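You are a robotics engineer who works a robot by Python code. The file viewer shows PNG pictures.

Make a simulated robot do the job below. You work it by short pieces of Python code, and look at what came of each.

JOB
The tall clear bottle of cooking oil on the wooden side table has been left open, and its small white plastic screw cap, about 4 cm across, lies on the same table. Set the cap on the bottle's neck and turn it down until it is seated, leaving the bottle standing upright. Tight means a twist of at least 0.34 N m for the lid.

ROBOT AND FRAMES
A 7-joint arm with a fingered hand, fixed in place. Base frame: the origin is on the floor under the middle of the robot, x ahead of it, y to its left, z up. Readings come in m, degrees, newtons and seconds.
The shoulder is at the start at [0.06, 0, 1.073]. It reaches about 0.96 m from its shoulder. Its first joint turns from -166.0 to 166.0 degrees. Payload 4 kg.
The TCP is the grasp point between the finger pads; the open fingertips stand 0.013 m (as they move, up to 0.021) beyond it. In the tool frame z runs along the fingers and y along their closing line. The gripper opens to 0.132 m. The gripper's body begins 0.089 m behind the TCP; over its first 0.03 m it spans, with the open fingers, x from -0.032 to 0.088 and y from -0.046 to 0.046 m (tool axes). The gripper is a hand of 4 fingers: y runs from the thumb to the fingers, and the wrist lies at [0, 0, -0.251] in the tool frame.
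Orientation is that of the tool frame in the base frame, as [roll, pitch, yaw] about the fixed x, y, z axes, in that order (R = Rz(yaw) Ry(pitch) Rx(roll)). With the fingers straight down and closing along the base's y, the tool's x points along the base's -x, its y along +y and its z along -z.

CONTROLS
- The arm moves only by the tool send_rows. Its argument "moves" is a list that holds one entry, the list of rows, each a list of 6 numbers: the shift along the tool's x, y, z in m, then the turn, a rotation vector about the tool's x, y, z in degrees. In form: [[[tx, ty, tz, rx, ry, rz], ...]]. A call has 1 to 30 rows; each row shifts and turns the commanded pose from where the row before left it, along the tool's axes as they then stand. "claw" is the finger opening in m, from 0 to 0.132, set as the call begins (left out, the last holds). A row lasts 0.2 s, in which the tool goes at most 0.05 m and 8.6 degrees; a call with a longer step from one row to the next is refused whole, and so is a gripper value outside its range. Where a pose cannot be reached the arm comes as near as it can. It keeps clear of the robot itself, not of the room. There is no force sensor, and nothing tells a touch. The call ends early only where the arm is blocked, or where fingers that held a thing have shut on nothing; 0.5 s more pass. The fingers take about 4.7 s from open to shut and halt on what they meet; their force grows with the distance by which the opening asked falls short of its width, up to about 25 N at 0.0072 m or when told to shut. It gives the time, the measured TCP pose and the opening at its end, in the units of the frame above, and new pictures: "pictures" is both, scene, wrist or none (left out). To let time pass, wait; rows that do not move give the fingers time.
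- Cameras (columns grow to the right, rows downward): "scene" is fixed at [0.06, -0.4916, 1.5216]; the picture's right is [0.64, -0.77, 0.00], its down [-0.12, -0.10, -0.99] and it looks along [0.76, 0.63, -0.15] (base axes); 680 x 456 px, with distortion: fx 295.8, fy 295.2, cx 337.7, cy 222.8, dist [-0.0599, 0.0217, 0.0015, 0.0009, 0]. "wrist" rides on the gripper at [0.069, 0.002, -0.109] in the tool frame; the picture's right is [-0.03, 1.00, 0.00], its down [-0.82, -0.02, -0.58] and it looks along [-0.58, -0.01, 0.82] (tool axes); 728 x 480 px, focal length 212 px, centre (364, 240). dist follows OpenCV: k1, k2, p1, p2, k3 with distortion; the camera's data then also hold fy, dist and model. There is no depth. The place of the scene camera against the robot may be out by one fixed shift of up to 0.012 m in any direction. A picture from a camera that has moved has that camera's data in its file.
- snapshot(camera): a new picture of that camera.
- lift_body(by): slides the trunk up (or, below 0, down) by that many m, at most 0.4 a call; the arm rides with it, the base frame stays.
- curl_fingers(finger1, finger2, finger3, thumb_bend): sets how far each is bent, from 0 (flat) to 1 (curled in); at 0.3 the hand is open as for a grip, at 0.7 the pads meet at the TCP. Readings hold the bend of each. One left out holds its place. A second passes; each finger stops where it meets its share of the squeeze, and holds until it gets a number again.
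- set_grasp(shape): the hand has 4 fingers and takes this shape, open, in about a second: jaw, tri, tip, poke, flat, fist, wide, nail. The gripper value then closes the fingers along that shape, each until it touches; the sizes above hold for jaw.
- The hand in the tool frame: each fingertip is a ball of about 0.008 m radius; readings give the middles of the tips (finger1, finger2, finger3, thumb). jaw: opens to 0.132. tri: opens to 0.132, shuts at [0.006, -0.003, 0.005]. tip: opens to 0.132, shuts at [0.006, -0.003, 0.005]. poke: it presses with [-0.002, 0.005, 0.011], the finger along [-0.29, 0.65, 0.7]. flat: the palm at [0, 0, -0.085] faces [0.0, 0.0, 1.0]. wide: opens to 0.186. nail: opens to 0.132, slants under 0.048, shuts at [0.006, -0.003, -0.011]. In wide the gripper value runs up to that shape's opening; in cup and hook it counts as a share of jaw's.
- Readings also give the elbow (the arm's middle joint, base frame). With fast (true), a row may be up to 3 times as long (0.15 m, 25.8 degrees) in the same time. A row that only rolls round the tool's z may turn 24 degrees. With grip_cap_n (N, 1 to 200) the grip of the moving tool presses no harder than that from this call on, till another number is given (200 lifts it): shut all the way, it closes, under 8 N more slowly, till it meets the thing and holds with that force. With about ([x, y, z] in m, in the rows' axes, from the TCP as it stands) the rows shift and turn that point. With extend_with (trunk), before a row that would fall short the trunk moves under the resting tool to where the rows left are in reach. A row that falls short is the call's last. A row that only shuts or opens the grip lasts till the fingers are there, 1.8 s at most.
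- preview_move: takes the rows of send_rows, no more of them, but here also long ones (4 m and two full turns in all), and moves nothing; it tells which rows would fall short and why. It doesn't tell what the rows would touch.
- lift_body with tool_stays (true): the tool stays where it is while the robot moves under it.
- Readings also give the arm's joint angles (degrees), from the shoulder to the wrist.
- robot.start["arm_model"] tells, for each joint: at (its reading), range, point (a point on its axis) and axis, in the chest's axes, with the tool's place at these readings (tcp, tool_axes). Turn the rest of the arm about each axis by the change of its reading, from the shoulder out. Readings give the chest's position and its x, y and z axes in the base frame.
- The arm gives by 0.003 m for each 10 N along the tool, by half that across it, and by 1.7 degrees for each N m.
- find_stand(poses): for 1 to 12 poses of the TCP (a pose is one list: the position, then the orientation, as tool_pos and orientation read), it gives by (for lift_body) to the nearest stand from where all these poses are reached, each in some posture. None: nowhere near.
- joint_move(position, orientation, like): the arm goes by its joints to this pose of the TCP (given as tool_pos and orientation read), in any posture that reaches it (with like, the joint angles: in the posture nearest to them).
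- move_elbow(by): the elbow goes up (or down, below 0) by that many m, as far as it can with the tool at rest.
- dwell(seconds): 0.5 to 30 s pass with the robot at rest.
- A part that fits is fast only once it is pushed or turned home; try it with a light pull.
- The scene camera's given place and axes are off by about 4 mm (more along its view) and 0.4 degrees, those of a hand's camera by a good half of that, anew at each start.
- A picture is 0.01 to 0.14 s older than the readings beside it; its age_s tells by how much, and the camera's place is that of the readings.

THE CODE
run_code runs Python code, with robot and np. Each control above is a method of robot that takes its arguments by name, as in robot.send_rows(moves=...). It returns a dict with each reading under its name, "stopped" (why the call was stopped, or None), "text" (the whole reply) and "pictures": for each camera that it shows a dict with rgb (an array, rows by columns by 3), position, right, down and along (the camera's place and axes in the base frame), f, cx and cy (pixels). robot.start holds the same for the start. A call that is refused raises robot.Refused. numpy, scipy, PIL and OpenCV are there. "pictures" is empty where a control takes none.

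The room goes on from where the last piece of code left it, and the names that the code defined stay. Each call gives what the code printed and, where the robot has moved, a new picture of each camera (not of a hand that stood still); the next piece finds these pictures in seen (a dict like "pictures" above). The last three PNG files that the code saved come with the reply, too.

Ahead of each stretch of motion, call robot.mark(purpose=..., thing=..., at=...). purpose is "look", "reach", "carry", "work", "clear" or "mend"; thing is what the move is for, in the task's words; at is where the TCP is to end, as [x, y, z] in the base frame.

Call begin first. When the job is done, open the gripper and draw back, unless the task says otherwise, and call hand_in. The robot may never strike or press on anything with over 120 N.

Request:
begin()

```text
The code runs in /workdir/runs/start0.
clock: 0.0
tool_pos: [0.4733, 0.2618, 1.1757]
orientation: [180.0, 0.0, 180.0]
grip_width: 0.1318
shape: jaw
bend: [0.3, 0.3, 0.3, 0.3]
fingertips: [[0.0185, 0.0734, 0.0061], [-0.0182, 0.074, 0.005], [-0.018, -0.074, 0.0051], [0.0176, -0.0744, 0.0043]]
joint angles: [-36.0, 19.4, -5.2, 74.0, 1.7, 86.7, -59.0]
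elbow: [0.1908, 0.089, 1.4107]
trunk travel left (down, up): [-0.518, 0.072]
chest position: [-0.0, 0.0003, 1.0729]
chest axes: [[1.0, 0.0, -0.0002], [0.0, 1.0, -0.0001], [0.0002, 0.0001, 1.0]]
at 0 s; pictures: scene, wrist
```

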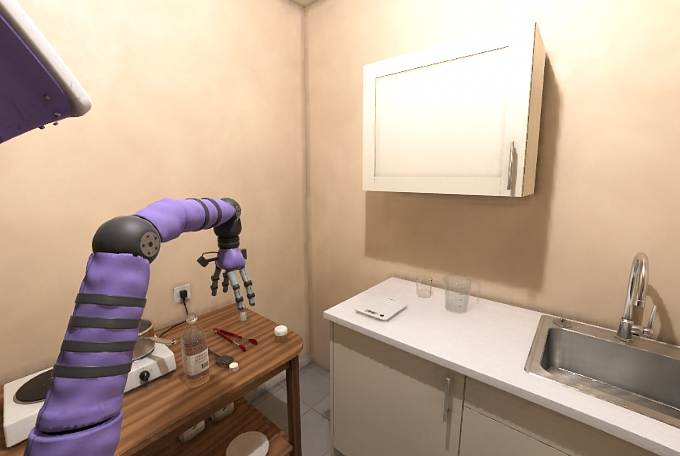

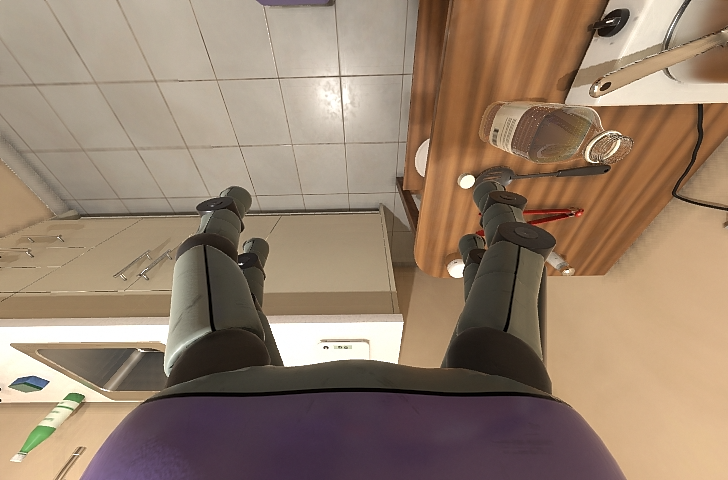

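```python
from PIL import Image
import cv2, json
s=robot.start
for k,v in s.items():
    if k not in('pictures','text'): print(k,v)
for c,p in s['pictures'].items():
    print(c,{k:v for k,v in p.items() if k!='rgb'})
def crop(p,box,sc,name):
    im=Image.fromarray(p['rgb']).crop(box); im=im.resize((im.width*sc,im.height*sc),Image.BICUBIC); im.save(name)
crop(s['pictures']['scene'],(150,280,320,410),6,'a.png')
crop(s['pictures']['wrist'],(430,80,660,290),5,'b.png')
```

```text
stopped None
clock 0.0
tool_pos [0.4733, 0.2618, 1.1757]
orientation [180.0, 0.0, 180.0]
grip_width 0.1318
shape jaw
bend [0.3, 0.3, 0.3, 0.3]
fingertips [[0.0185, 0.0734, 0.0061], [-0.0182, 0.074, 0.005], [-0.018, -0.074, 0.0051], [0.0176, -0.0744, 0.0043]]
joint angles [-36.0, 19.4, -5.2, 74.0, 1.7, 86.7, -59.0]
elbow [0.1908, 0.089, 1.4107]
trunk travel left (down, up) [-0.518, 0.072]
chest position [-0.0, 0.0003, 1.0729]
chest axes [[1.0, 0.0, -0.0002], [0.0, 1.0, -0.0001], [0.0002, 0.0001, 1.0]]
arm_model {'at': [-35.98, 19.43, -5.2, 73.96, 1.72, 86.68, -59.02], 'range': [[-164.0, 164.0], [-84.0, 118.0], [-147.0, 147.0], [2.0, 147.0], [-164.0, 164.0], [-115.0, 115.0], [-172.0, 172.0]], 'point': [[0.0599, -0.0001, -0.1654], [0.0598, -0.0001, 0.0002], [0.0897, 0.0216, 0.1048], [0.1898, 0.0901, 0.3364], [0.2815, 0.1465, 0.3677], [0.4738, 0.2619, 0.3548], [0.4739, 0.2619, 0.2848]], 'axis': [[0.0002, 0.0001, -1.0], [-0.5875, 0.8092, 0.0], [0.269, 0.1953, 0.9431], [-0.516, 0.8561, -0.0301], [0.8559, 0.5138, -0.0577], [-0.5147, 0.8574, -0.0001], [0.0002, 0.0, -1.0]], 'slides': [False, False, False, False, False, False, False], 'tcp': [0.4739, 0.2619, 0.1034], 'tool_axes': [[-1.0, 0.0, -0.0002], [0.0, 1.0, 0.0], [0.0002, 0.0, -1.0]]}
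scene {'position': array([ 0.06  , -0.4916,  1.5216]), 'right': array([ 0.6418, -0.7669,  0.    ]), 'down': array([-0.1161, -0.0972, -0.9885]), 'along': array([ 0.7581,  0.6344, -0.1514]), 'f': 295.8, 'cx': 337.7, 'cy': 222.8, 'fy': 295.2, 'dist': array([-0.0599,  0.0217,  0.0015,  0.0009,  0.    ]), 'model': 'radial', 'age_s': 0.081}
wrist {'position': array([0.4052, 0.2657, 1.2846]), 'right': array([2.510e-02, 9.997e-01, 5.000e-04]), 'down': array([ 0.8162, -0.0208,  0.5773]), 'along': array([ 0.5772, -0.0141, -0.8165]), 'f': 211.6, 'cx': 364.0, 'cy': 240.0, 'age_s': 0.045}
at 0 s; pictures: a.png, b.png
```

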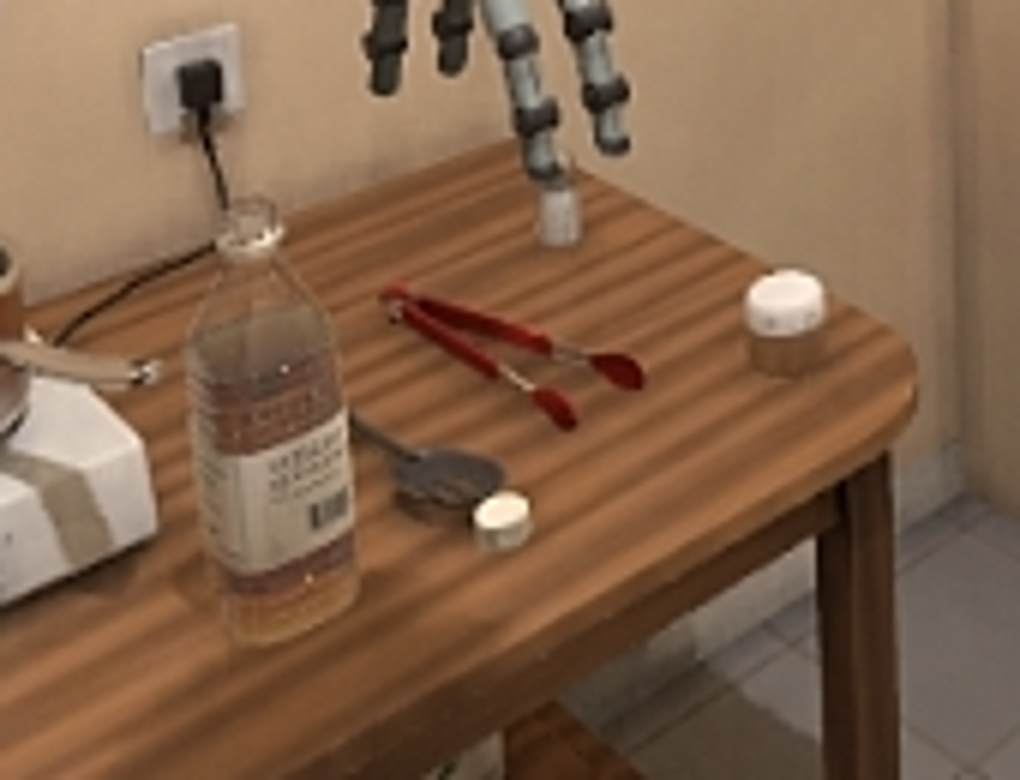

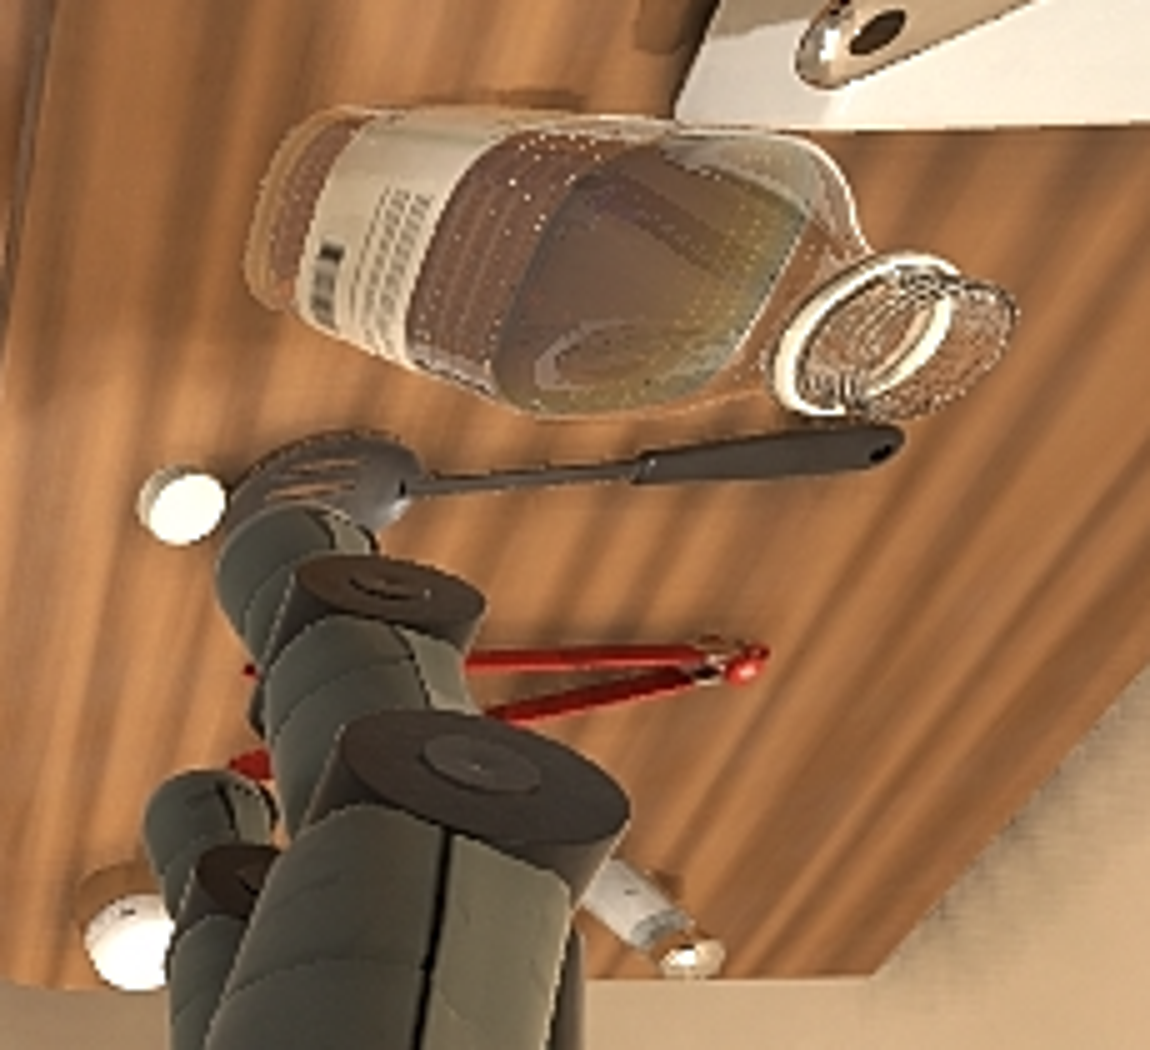

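```python
from scipy.spatial.transform import Rotation as Rot
def ray(p,u,v):
    # u,v continuous coords (pixel edges at integers)
    fy=p.get('fy',p['f'])
    if 'dist' in p:
        K=np.array([[p['f'],0,p['cx']],[0,fy,p['cy']],[0,0,1]])
        x,y=cv2.undistortPoints(np.array([[[u,v]]],float),K,np.array(p['dist'],float))[0,0]
    else: x,y=(u-p['cx'])/p['f'],(v-p['cy'])/fy
    d=np.array(p['along'])+x*np.array(p['right'])+y*np.array(p['down'])
    return np.array(p['position'],float),d/np.linalg.norm(d)
def proj(p,X):
    X=np.atleast_2d(X)-np.array(p['position'])
    c=np.stack([X@np.array(p['right']),X@np.array(p['down']),X@np.array(p['along'])],1)
    fy=p.get('fy',p['f'])
    K=np.array([[p['f'],0,p['cx']],[0,fy,p['cy']],[0,0,1]])
    return cv2.projectPoints(c,np.zeros(3),np.zeros(3),K,np.array(p.get('dist',np.zeros(5)),float))[0][:,0]
def tri(rays):
    A=np.zeros((3,3));b=np.zeros(3)
    for o,d in rays:
        M=np.eye(3)-np.outer(d,d);A+=M;b+=M@o
    X=np.linalg.solve(A,b)
    return X,[round(float(np.linalg.norm(np.cross(X-o,d))),4) for o,d in rays]
def atz(p,u,v,z):
    o,d=ray(p,u,v);return o+d*(z-o[2])/d[2]
S0=s['pictures']['scene'];W0=s['pictures']['wrist']
def sa(x,y):return ray(S0,150+x/6,280+y/6)
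def wb(x,y):return ray(W0,430+x/5,80+y/5)
print('cap',tri([sa(502,510),wb(186,508)]))
print('ring',tri([sa(251,237),wb(868,335)]))
print('mouth',tri([sa(250,210),wb(935,350)]))
print('tong',tri([sa(392,297),wb(745,665)]))
print('jar',tri([sa(786,289),wb(135,955)]))
print('corner',tri([sa(535,138),wb(872,975)]))
print('pan handle',tri([sa(152,372),wb(815,60)]))
crop(S0,(175,305,245,395),12,'a.png')
crop(W0,(570,115,650,180),14,'b.png')
T=np.array(s['tool_pos']);R=Rot.from_euler('xyz',s['orientation'],degrees=True).as_matrix()
for f in s['fingertips']:
    X=T+R@np.array(f);print((proj(S0,X)-[150,280])*6,proj(W0,X))
```

```text
cap (array([0.59903079, 0.5093364 , 0.78399609]), [0.0072, 0.0072])
ring (array([0.46888831, 0.53778138, 1.02290372]), [0.0044, 0.0044])
mouth (array([0.46791343, 0.53347711, 1.04213458]), [0.0046, 0.0046])
tong (array([0.68800004, 0.82158461, 0.79012329]), [0.0061, 0.0061])
jar (array([0.86507906, 0.53474864, 0.82126192]), [0.0085, 0.0085])
corner (array([1.01609204, 1.16103727, 0.71116027]), [0.0167, 0.0167])
pan handle (array([0.4162103 , 0.56190365, 0.94854878]), [0.0023, 0.0023])
[[366.88733649  99.10439413]] [[487.02315379 192.3837689 ]]
[[433.6309002   75.72341885]] [[471.70453473 244.81245265]]
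[[597.07944162 156.65057523]] [[252.56076979 248.94622682]]
[[529.14611871 180.81262481]] [[231.07682312 201.18561052]]
at 0 s; pictures: a.png, b.png
```

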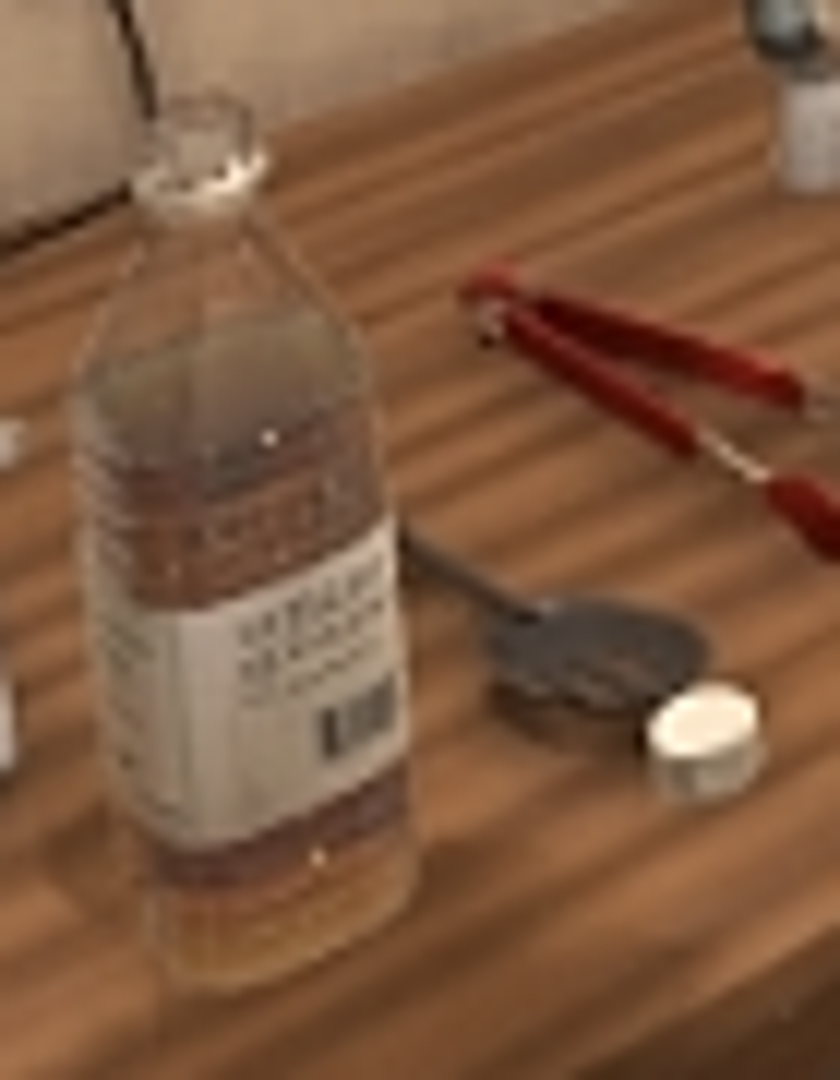

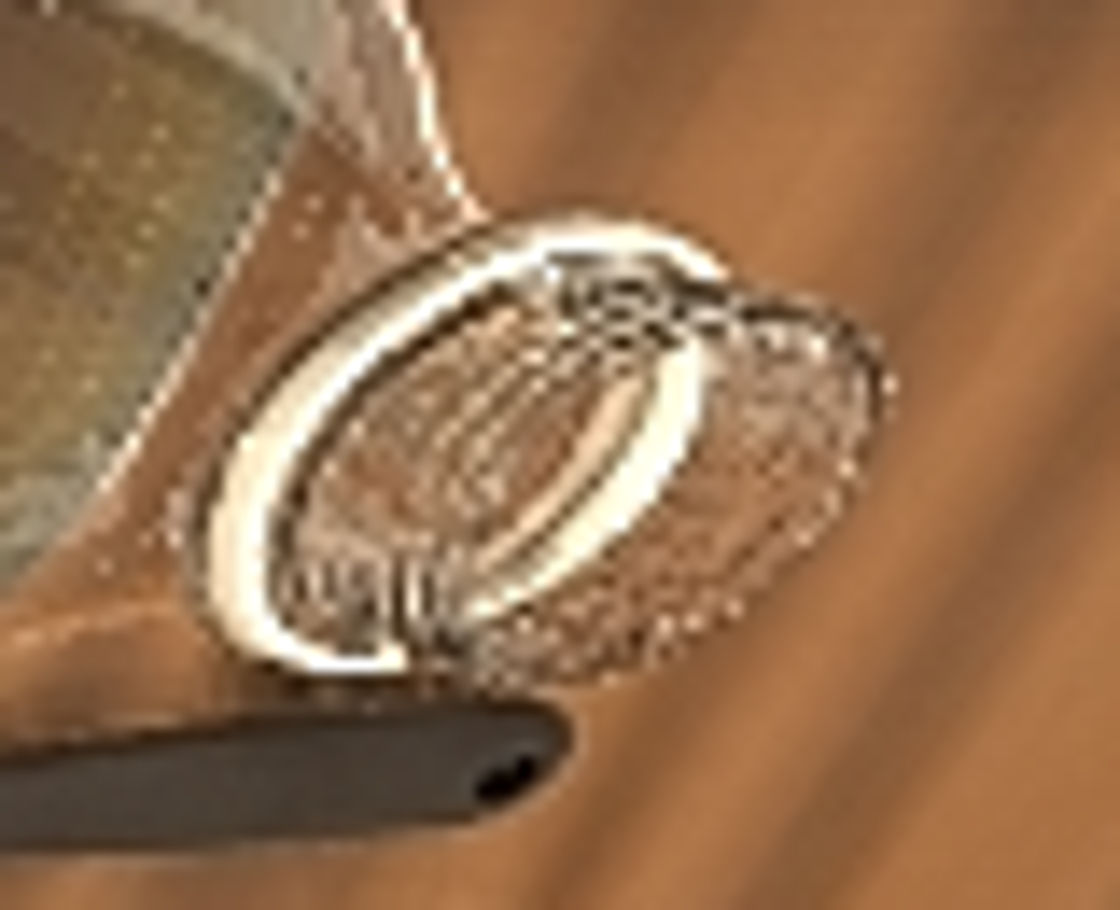

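```python
from scipy.optimize import least_squares
ims=[robot.snapshot(camera='scene')['pictures']['scene']['rgb'].astype(float) for _ in range(4)]
Sa=dict(S0);Sa['rgb']=np.mean(ims,0).astype(np.uint8)
crop(Sa,(195,265,265,330),14,'a.png')
tips=np.array([T+R@np.array(f) for f in s['fingertips']])
obs=np.array([(384,80),(452,60),(612,138),(543,165)])/6+[150,280]
pairs=[((502,510),(186,508)),((251,237),(868,335)),((392,297),(745,665)),((786,289),(135,955))]
def adj(p,x):
    q=dict(p);r=Rot.from_rotvec(x[3:6]).as_matrix()
    q['position']=np.array(p['position'])+x[:3]
    for k in('right','down','along'):q[k]=r@np.array(p[k])
    return q
def res(x):
    q=adj(S0,x);r=list(((proj(q,tips)-obs)/0.4).ravel())
    for a,b in pairs:
        r.append(tri([ray(q,150+a[0]/6,280+a[1]/6),wb(*b)])[1][0]/0.002)
    return np.r_[r,x[:3]/0.008,x[3:]/np.radians(.4)]
o=least_squares(res,np.zeros(6),diff_step=None,x_scale=0.01);print(o.x,o.fun.round(1))
S1=adj(S0,o.x)
for a,b in pairs+[((250,210),(935,350))]:print(tri([ray(S1,150+a[0]/6,280+a[1]/6),wb(*b)]))
print(robot.find_stand(poses=[[0.595,0.505,0.79,180,0,180]])['text'])
print(robot.find_stand(poses=[[0.468,0.53,1.05,180,0,180]])['text'])
```

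```text
[-0.0027676  -0.00174586 -0.00238522 -0.00374723  0.00177784  0.00738571] [-0.1  0.8 -0.9 -0.4  0.1  0.6  0.8 -0.9  0.8  0.5  0.2  0.8 -0.3 -0.2
 -0.3 -0.5  0.3  1.1]
(array([0.59919194, 0.51858529, 0.76885368]), [0.0015, 0.0015])
(array([0.47143083, 0.56361628, 1.00105035]), [0.001, 0.001])
(array([0.69875776, 0.85805395, 0.76000418]), [0.0004, 0.0004])
(array([0.85894151, 0.53541532, 0.81779921]), [0.0016, 0.0016])
(array([0.47109058, 0.56132158, 1.01984079]), [0.0014, 0.0014])
by: None
by: None
at 0 s; pictures: scene, wrist, a.png
```

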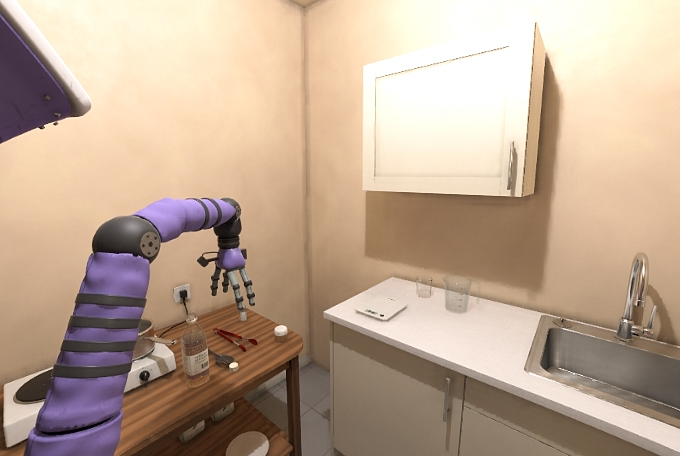

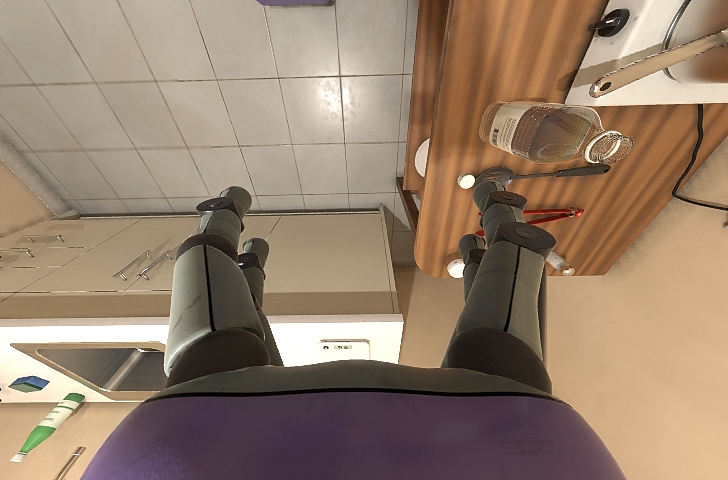

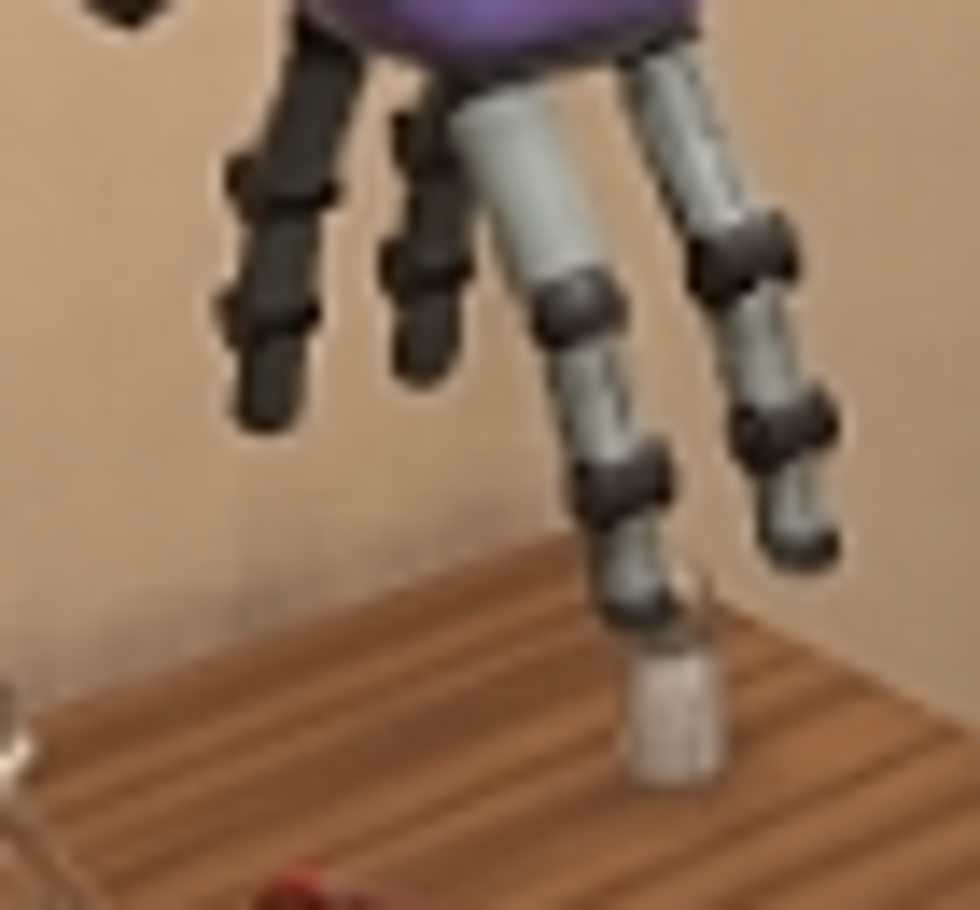

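```python
def Rm(o):return Rot.from_euler('xyz',o,degrees=True).as_matrix()
def eul(R):return Rot.from_matrix(R).as_euler('xyz',degrees=True).round(3).tolist()
def Rz(a):return Rot.from_euler('z',a,degrees=True).as_matrix()
def lean(az,th):
    # fingers lean so that they point outward along azimuth az
    a=np.radians(az);ax=np.array([np.sin(a),-np.cos(a),0])
    return Rot.from_rotvec(ax*np.radians(th)).as_matrix()
def down(xaz): return Rm([180,0,xaz])  # tool x along azimuth xaz
def row(p0,R0,p1,R1):
    return list(R0.T@(np.array(p1)-p0))+list(Rot.from_matrix(R0.T@R1).as_rotvec(degrees=True))
print(lean(0,10)@[0,0,-1])
for name,P in(('cap',[0.599,0.518,0.77]),('neck',[0.471,0.562,1.03])):
    az=np.degrees(np.arctan2(P[1],P[0]-.06))
    for th in(0,3,6,9,12,15,18,22):
        R1=lean(az,th)@down(180+az)
        r=robot.preview_move(moves=[[row(T,R,P,R1)]])
        print(name,az,th,r['text'].replace('\n',' | '),robot.find_stand(poses=[P+eul(R1)])['text'])
```

```text
[ 0.17364818  0.         -0.98480775]
cap 43.861822992511826 0 would fall short: row 1 (row 1: the arm is stretched; short by 0.08 m and 7.0 degrees; no clear posture reaches the last pose from here; it does with the tool turned by [21.0, -22.0, 0.0] degrees about the base axes; with extend_with the robot looks for a place from which the rows are in reach) | fingertips at the last pose, as now bent (base frame): [[0.536, 0.559, 0.765], [0.562, 0.584, 0.765], [0.664, 0.477, 0.765], [0.638, 0.452, 0.765]] by: None
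cap 43.861822992511826 3 would fall short: row 1 (row 1: the arm is stretched; short by 0.058 m and 5.0 degrees; no clear posture reaches the last pose from here; it does with the tool turned by [21.0, -22.0, 0.0] degrees about the base axes; with extend_with the robot looks for a place from which the rows are in reach) | fingertips at the last pose, as now bent (base frame): [[0.536, 0.559, 0.764], [0.562, 0.584, 0.766], [0.664, 0.477, 0.766], [0.638, 0.453, 0.764]] by: None
cap 43.861822992511826 6 would fall short: row 1 (row 1: the arm is stretched; short by 0.035 m and 3.0 degrees; no clear posture reaches the last pose from here; it does with the tool turned by [30.0, -1.0, 2.0] degrees about the base axes; with extend_with the robot looks for a place from which the rows are in reach) | fingertips at the last pose, as now bent (base frame): [[0.536, 0.56, 0.763], [0.562, 0.584, 0.767], [0.664, 0.478, 0.767], [0.639, 0.453, 0.763]] by: None
cap 43.861822992511826 9 would fall short: row 1 (row 1: the arm is stretched; short by 0.011 m and 1.0 degrees; no clear posture reaches the last pose from here; it does with the tool turned by [10.0, -11.0, 0.0] degrees about the base axes; with extend_with the robot looks for a place from which the rows are in reach) | fingertips at the last pose, as now bent (base frame): [[0.536, 0.56, 0.762], [0.562, 0.584, 0.768], [0.664, 0.478, 0.768], [0.639, 0.453, 0.762]] by: None
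cap 43.861822992511826 12 every row is in reach | fingertips at the last pose, as now bent (base frame): [[0.537, 0.56, 0.761], [0.562, 0.584, 0.769], [0.665, 0.478, 0.769], [0.639, 0.453, 0.761]] by: None
cap 43.861822992511826 15 every row is in reach | fingertips at the last pose, as now bent (base frame): [[0.537, 0.56, 0.761], [0.562, 0.584, 0.77], [0.665, 0.478, 0.77], [0.64, 0.454, 0.761]] by: None
cap 43.861822992511826 18 every row is in reach | fingertips at the last pose, as now bent (base frame): [[0.537, 0.561, 0.76], [0.562, 0.584, 0.771], [0.665, 0.478, 0.771], [0.64, 0.454, 0.76]] by: None
cap 43.861822992511826 22 every row is in reach | fingertips at the last pose, as now bent (base frame): [[0.538, 0.561, 0.759], [0.562, 0.584, 0.772], [0.664, 0.478, 0.772], [0.64, 0.455, 0.759]] by: 0.0
neck 53.821370948548456 0 would fall short: row 1 (row 1: the arm is stretched; short by 0.043 m and 7.0 degrees; no clear posture reaches the last pose from here; it does with the tool turned by [30.0, 5.0, 0.0] degrees about the base axes; with extend_with the robot looks for a place from which the rows are in reach) | fingertips at the last pose, as now bent (base frame): [[0.401, 0.591, 1.025], [0.423, 0.62, 1.025], [0.542, 0.533, 1.025], [0.521, 0.504, 1.025]] by: None
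neck 53.821370948548456 3 would fall short: row 1 (row 1: the arm is stretched; short by 0.021 m and 3.0 degrees; the last pose is in reach with the trunk moved by 0.05 m; with extend_with the robot looks for a place from which the rows are in reach) | fingertips at the last pose, as now bent (base frame): [[0.402, 0.592, 1.024], [0.423, 0.621, 1.026], [0.542, 0.533, 1.026], [0.521, 0.504, 1.024]] by: None
neck 53.821370948548456 6 every row is in reach | fingertips at the last pose, as now bent (base frame): [[0.402, 0.592, 1.023], [0.423, 0.621, 1.027], [0.542, 0.533, 1.027], [0.521, 0.505, 1.023]] by: None
neck 53.821370948548456 9 every row is in reach | fingertips at the last pose, as now bent (base frame): [[0.402, 0.592, 1.022], [0.423, 0.621, 1.028], [0.542, 0.534, 1.028], [0.522, 0.505, 1.022]] by: None
neck 53.821370948548456 12 every row is in reach | fingertips at the last pose, as now bent (base frame): [[0.402, 0.593, 1.021], [0.423, 0.621, 1.029], [0.543, 0.534, 1.029], [0.522, 0.505, 1.021]] by: None
neck 53.821370948548456 15 every row is in reach | fingertips at the last pose, as now bent (base frame): [[0.403, 0.593, 1.021], [0.423, 0.621, 1.03], [0.543, 0.534, 1.03], [0.522, 0.506, 1.021]] by: 0.0
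neck 53.821370948548456 18 every row is in reach | fingertips at the last pose, as now bent (base frame): [[0.403, 0.593, 1.02], [0.423, 0.621, 1.031], [0.543, 0.534, 1.031], [0.522, 0.506, 1.02]] by: 0.0
neck 53.821370948548456 22 every row is in reach | fingertips at the last pose, as now bent (base frame): [[0.403, 0.594, 1.019], [0.423, 0.621, 1.032], [0.542, 0.534, 1.032], [0.523, 0.507, 1.019]] by: 0.0
at 0 s; pictures: scene, wrist
```

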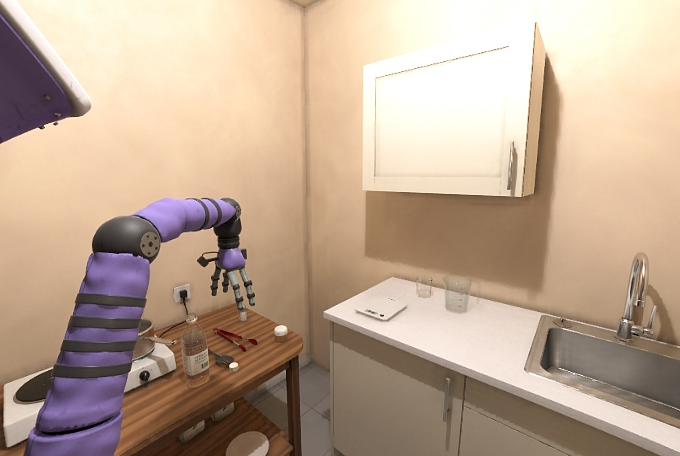

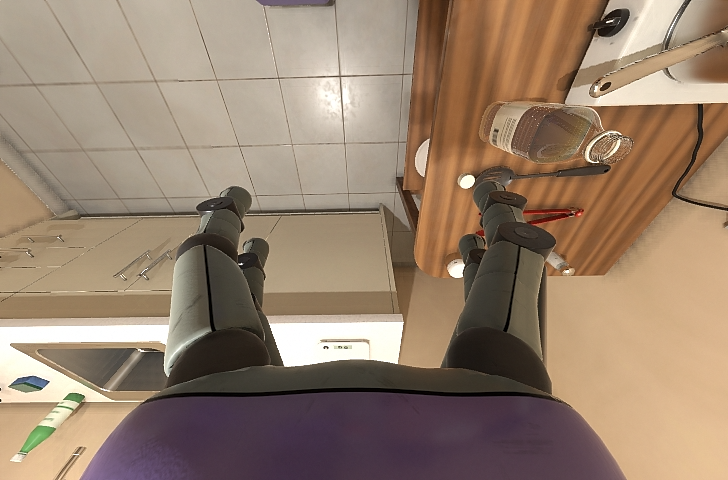

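```python
from scipy.spatial.transform import Slerp
cmd={'p':T.copy(),'R':R.copy()}
log=[];WP=[W0]
def show(r):
    p=np.array(r['tool_pos']);Rr=Rm(r['orientation'])
    print('t',r['clock'],'stopped',r['stopped'],'pos',r['tool_pos'],'ori',r['orientation'],'w',r['grip_width'])
    print(' err mm',((p-cmd['p'])*1000).round(1),'rot err',Rot.from_matrix(Rr@cmd['R'].T).as_rotvec(degrees=True).round(2))
    print(' q',r['joint angles'],'trunk',r['trunk travel left (down, up)'],'\n tips',r['fingertips'],'bend',r['bend'])
def rows_of(poses):
    p,Rc=cmd['p'],cmd['R'];out=[]
    for p1,R1 in poses:
        out.append([float(x) for x in row(p,Rc,p1,R1)]);p,Rc=np.array(p1),R1
    return out
def send(poses,pictures='none',**kw):
    r=robot.send_rows(moves=[rows_of(poses)],pictures=pictures,**kw)
    cmd['p'],cmd['R']=np.array(poses[-1][0],float),poses[-1][1]
    log.append(r);show(r);return r
def ease(n,a=0.25):
    t=(np.arange(n)+.5)/n;v=np.minimum(1,np.minimum(t,1-t)/a);return np.cumsum(v)/v.sum()
def line(p1,R1,n,via=None):
    sl=Slerp([0,1],Rot.from_matrix([cmd['R'],R1]));p0=cmd['p'];p1=np.array(p1,float)
    c=(p0+p1)/2 if via is None else np.array(via)
    return [((1-u)**2*p0+2*u*(1-u)*c+u*u*p1,sl(min(u,1)).as_matrix()) for u in ease(n)]
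camR=R.T@np.stack([W0['right'],W0['down'],W0['along']],1);camP=R.T@(W0['position']-T)
def wcam(p,Rt):
    M=Rt@camR;return dict(position=np.array(p)+Rt@camP,right=M[:,0],down=M[:,1],along=M[:,2],f=W0['f'],cx=364,cy=240)
P1=[0.575,0.465,1.06];R1=lean(44,12)@down(295)
print(proj(wcam(P1,R1),[[0.471,0.562,1.02],[0.599,0.518,0.77]]))
ps=line(P1,R1,19,via=[0.54,0.39,1.15]);rw=np.array(rows_of(ps));print(np.linalg.norm(rw[:,3:],axis=1).max())
print(robot.preview_move(moves=[rw.tolist()])['text'])
```

```text
[[420.3219844  308.4707037 ]
 [370.71298161 148.95592791]]
8.090738071767788
every row is in reach
fingertips at the last pose, as now bent (base frame): [[0.518, 0.419, 1.04], [0.503, 0.452, 1.042], [0.635, 0.512, 1.071], [0.65, 0.48, 1.069]]
at 0 s; pictures: scene, wrist
```

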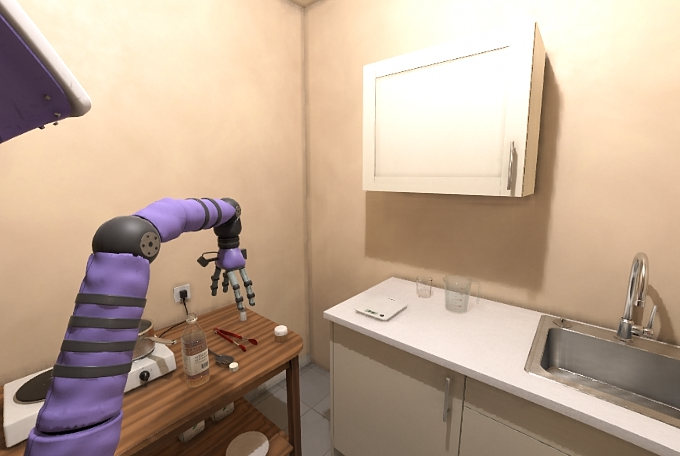

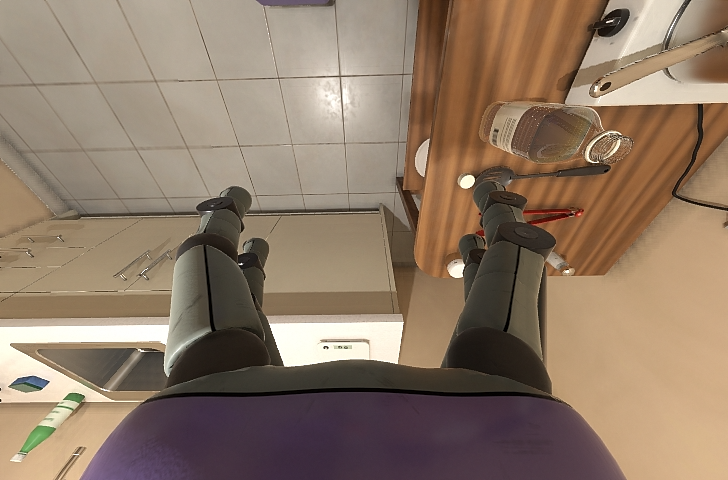

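```python
robot.mark(purpose='reach',thing='white screw cap',at=[0.599,0.518,0.77])
r=send(ps,pictures='both')
W1=r['pictures']['wrist'];WP.append(W1);r1=r
print({k:v for k,v in W1.items() if k!='rgb'})
crop(W1,(330,110,430,210),10,'a.png')
crop(W1,(380,270,460,345),13,'b.png')
```

```text
t 4.2 stopped None pos [0.5756, 0.4663, 1.0595] ori [-168.8, 4.0, -64.7] w 0.1318
 err mm [ 0.6  1.3 -0.5] rot err [ 0.04  0.2  -0.08]
 q [-35.7, 52.2, 18.3, 39.3, -14.9, 78.1, -157.7] trunk [-0.518, 0.072] 
 tips [[0.0185, 0.0734, 0.0061], [-0.0182, 0.074, 0.005], [-0.018, -0.074, 0.0051], [0.0176, -0.0744, 0.0043]] bend [0.3, 0.3, 0.3, 0.3]
{'position': array([0.5881, 0.3881, 1.1618]), 'right': array([-0.9027, -0.3844, -0.1934]), 'down': array([-0.4151,  0.66  ,  0.6261]), 'along': array([-0.113 ,  0.6455, -0.7554]), 'f': 211.6, 'cx': 364.0, 'cy': 240.0, 'age_s': 0.034}
at 4 s; pictures: scene, wrist, a.png, b.png
```

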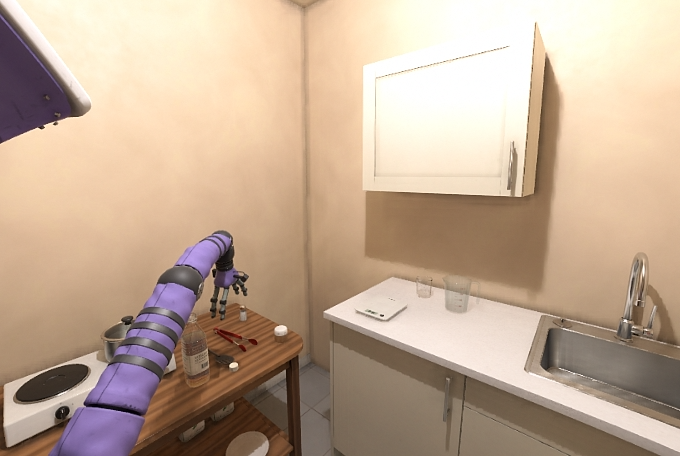

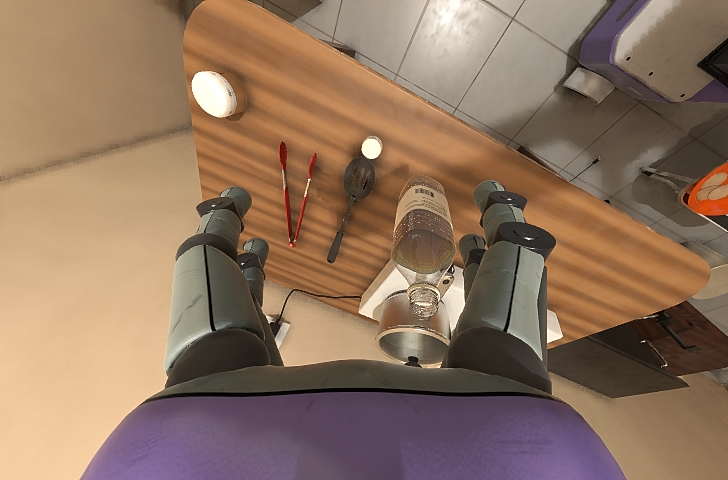

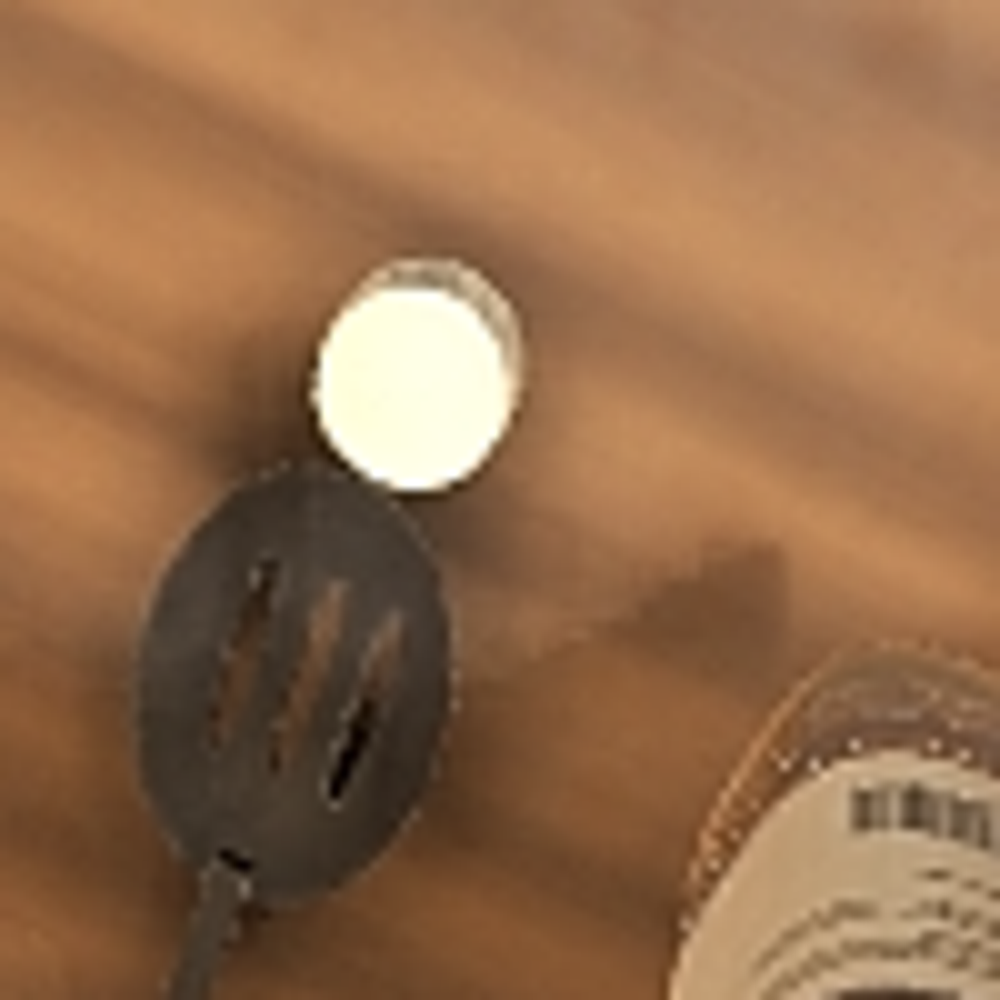

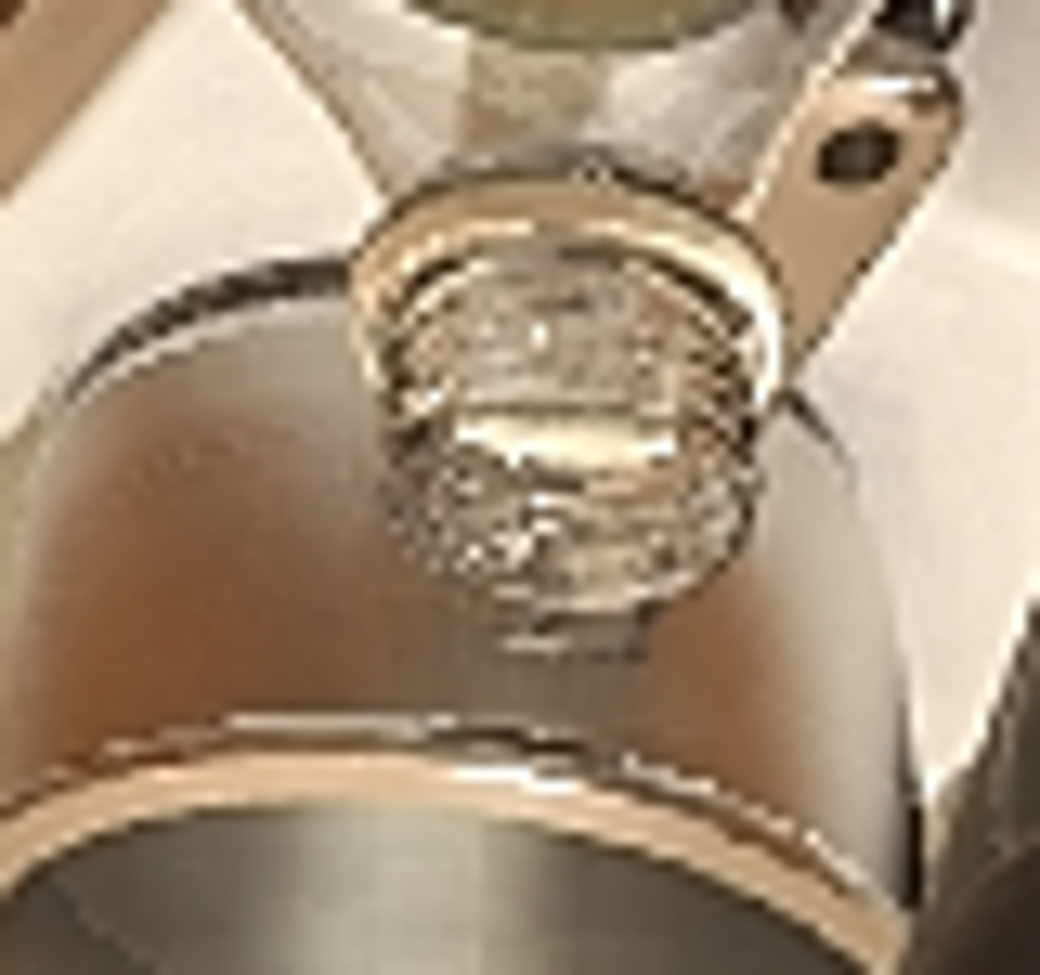

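```python
def w1a(x,y):return ray(W1,330+x/10,110+y/10)
def w1b(x,y):return ray(W1,380+x/13,270+y/13)
def w0b(x,y):return ray(W0,570+x/14,115+y/14)
print('cap',tri([w1a(413,390),wb(186,508)]))
print('ring',tri([w1b(566,325),w0b(457,447)]))
print('mouth',tri([w1b(572,508),w0b(670,500)]))
print('spoon neck',tri([w1a(232,860),wb(403,488)]))
print('pan hole',tri([w1b(857,155),wb(877,30)]))
from PIL import ImageDraw
def circ(c,r,n=72):
    t=np.linspace(0,2*np.pi,n);return np.array(c)+r*np.stack([np.cos(t),np.sin(t),0*t],1)
def over(p,box,sc,curves):
    im=Image.fromarray(p['rgb']).crop(box); im=im.resize((im.width*sc,im.height*sc),Image.BICUBIC);d=ImageDraw.Draw(im)
    for X,col in curves:
        for u,v in (proj(p,X)-box[:2])*sc:d.ellipse([u-1.5,v-1.5,u+1.5,v+1.5],fill=col)
    return im
def ortho(p,z,x0,x1,y0,y1,res=0.0005):
    xs=np.arange(x0,x1,res);ys=np.arange(y1,y0,-res);X,Y=np.meshgrid(xs,ys)
    Q=np.stack([X.ravel(),Y.ravel(),np.full(X.size,z)],1)-p['position']
    d=Q@p['along'];u=(Q@p['right'])/d*p['f']+p['cx']-.5;v=(Q@p['down'])/d*p['f']+p['cy']-.5
    im=cv2.remap(p['rgb'],u.reshape(X.shape).astype(np.float32),v.reshape(X.shape).astype(np.float32),cv2.INTER_CUBIC)
    im=Image.fromarray(im);d=ImageDraw.Draw(im)
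    for x in np.arange(np.ceil(x0*20)/20,x1,.05):
        for y in np.arange(np.ceil(y0*20)/20,y1,.05):
            a,b=(x-x0)/res,(y1-y)/res;d.ellipse([a-2,b-2,a+2,b+2],fill='blue');d.text((a+3,b),f'{x:.2f},{y:.2f}',fill='blue')
    return im
ortho(W1,0.75,0.3,0.75,0.38,0.75).save('a.png')
ortho(W1,0.77,0.5,0.7,0.42,0.65,0.00025).save('b.png')
ortho(W0,0.75,0.3,0.75,0.38,0.75).save('c.png')
```

```text
cap (array([0.60158536, 0.52426434, 0.75842433]), [0.0001, 0.0001])
ring (array([0.47052695, 0.56335965, 1.00136694]), [0.0003, 0.0003])
mouth (array([0.47068097, 0.56309473, 1.02076062]), [0.0, 0.0])
spoon neck (array([0.59718456, 0.63685271, 0.74951711]), [0.0002, 0.0002])
pan hole (array([0.40859204, 0.59465023, 0.928852  ]), [0.0003, 0.0003])
at 4 s; pictures: a.png, b.png, c.png
```

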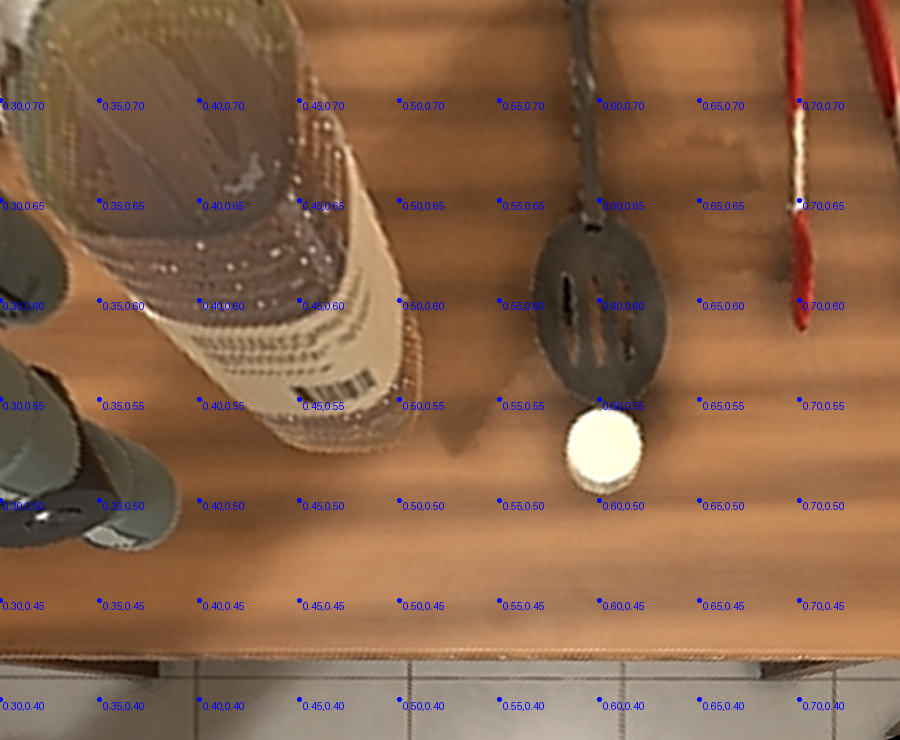

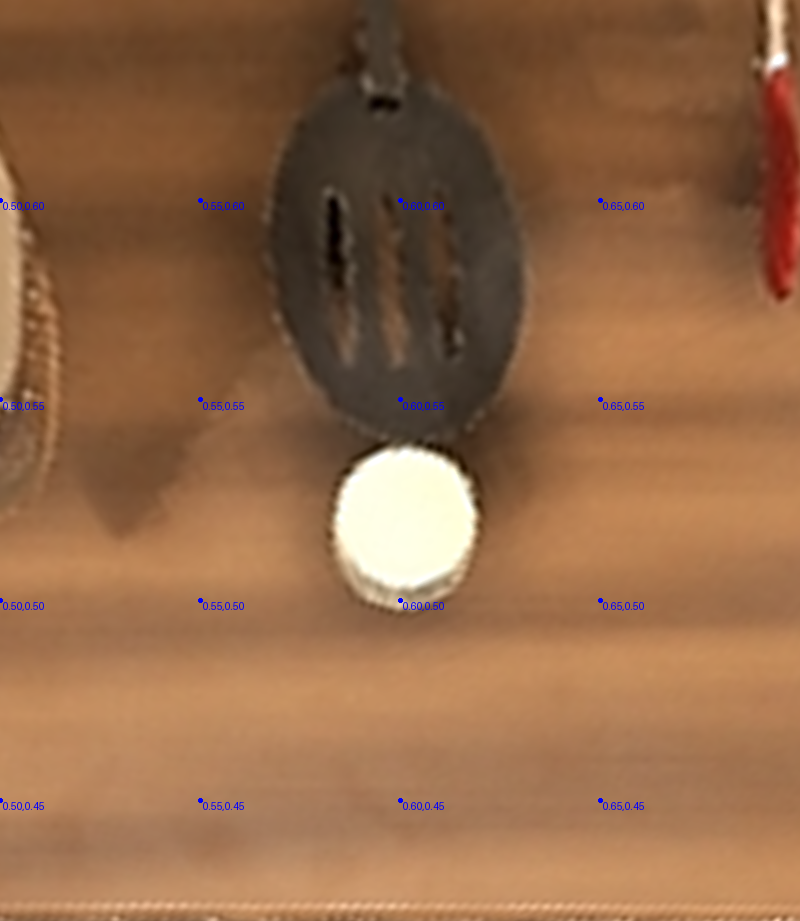

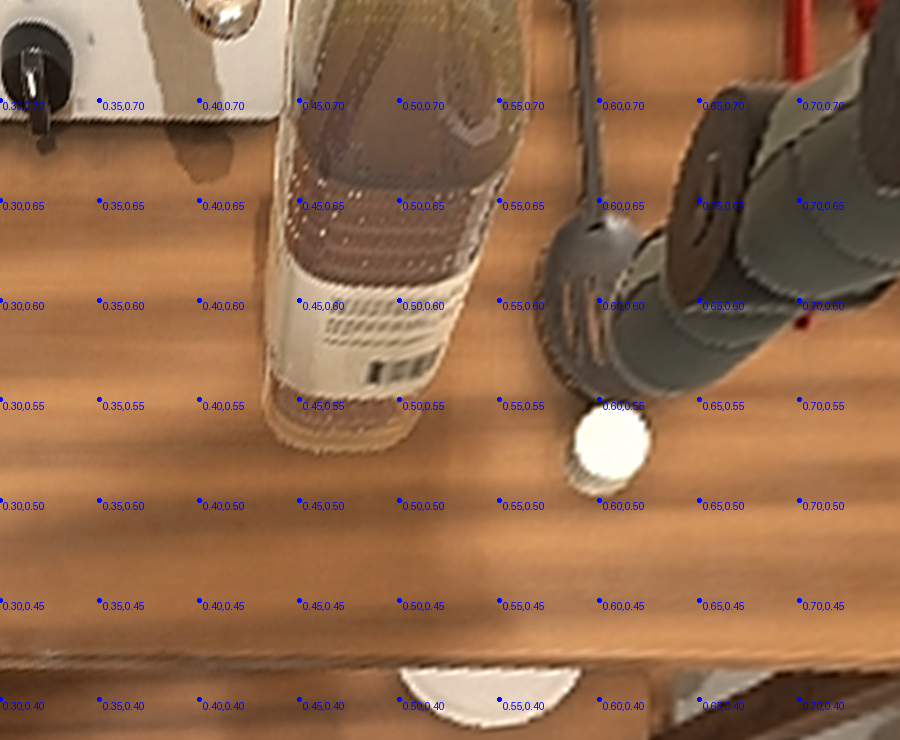

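```python
Rg=lean(44,13.5)@down(272)
P2=np.array([0.6016,0.524,0.757])-Rg[:,2]*0.058
ps=line(P2,Rg,16,via=[0.585,0.475,0.89])
pv=robot.preview_move(moves=[rows_of(ps)])['text'];print(pv)
if pv.startswith('every'):
    robot.mark(purpose='reach',thing='white screw cap',at=[0.600,0.523,0.766])
    r=send(ps,pictures='both',claw=0.046)
    W2=r['pictures']['wrist'];WP.append(W2);r2=r
    crop(W2,(290,130,440,280),7,'a.png')
```

```text
every row is in reach
fingertips at the last pose, as now bent (base frame): [[0.521, 0.496, 0.793], [0.52, 0.532, 0.799], [0.665, 0.535, 0.824], [0.667, 0.499, 0.819]]
t 7.7 stopped None pos [0.5931, 0.5156, 0.8135] ori [-170.0, 9.1, -87.1] w 0.0462
 err mm [1.2 1.  0.1] rot err [0.11 0.12 0.12]
 q [-40.4, 72.5, 10.9, 40.5, -12.2, 54.3, -133.6] trunk [-0.518, 0.072] 
 tips [[0.0175, 0.03, 0.005], [-0.0185, 0.0301, 0.0046], [-0.0182, -0.0307, 0.0052], [0.0182, -0.0311, 0.0047]] bend [0.56, 0.56, 0.56, 0.56]
at 8 s; pictures: scene, wrist, a.png
```

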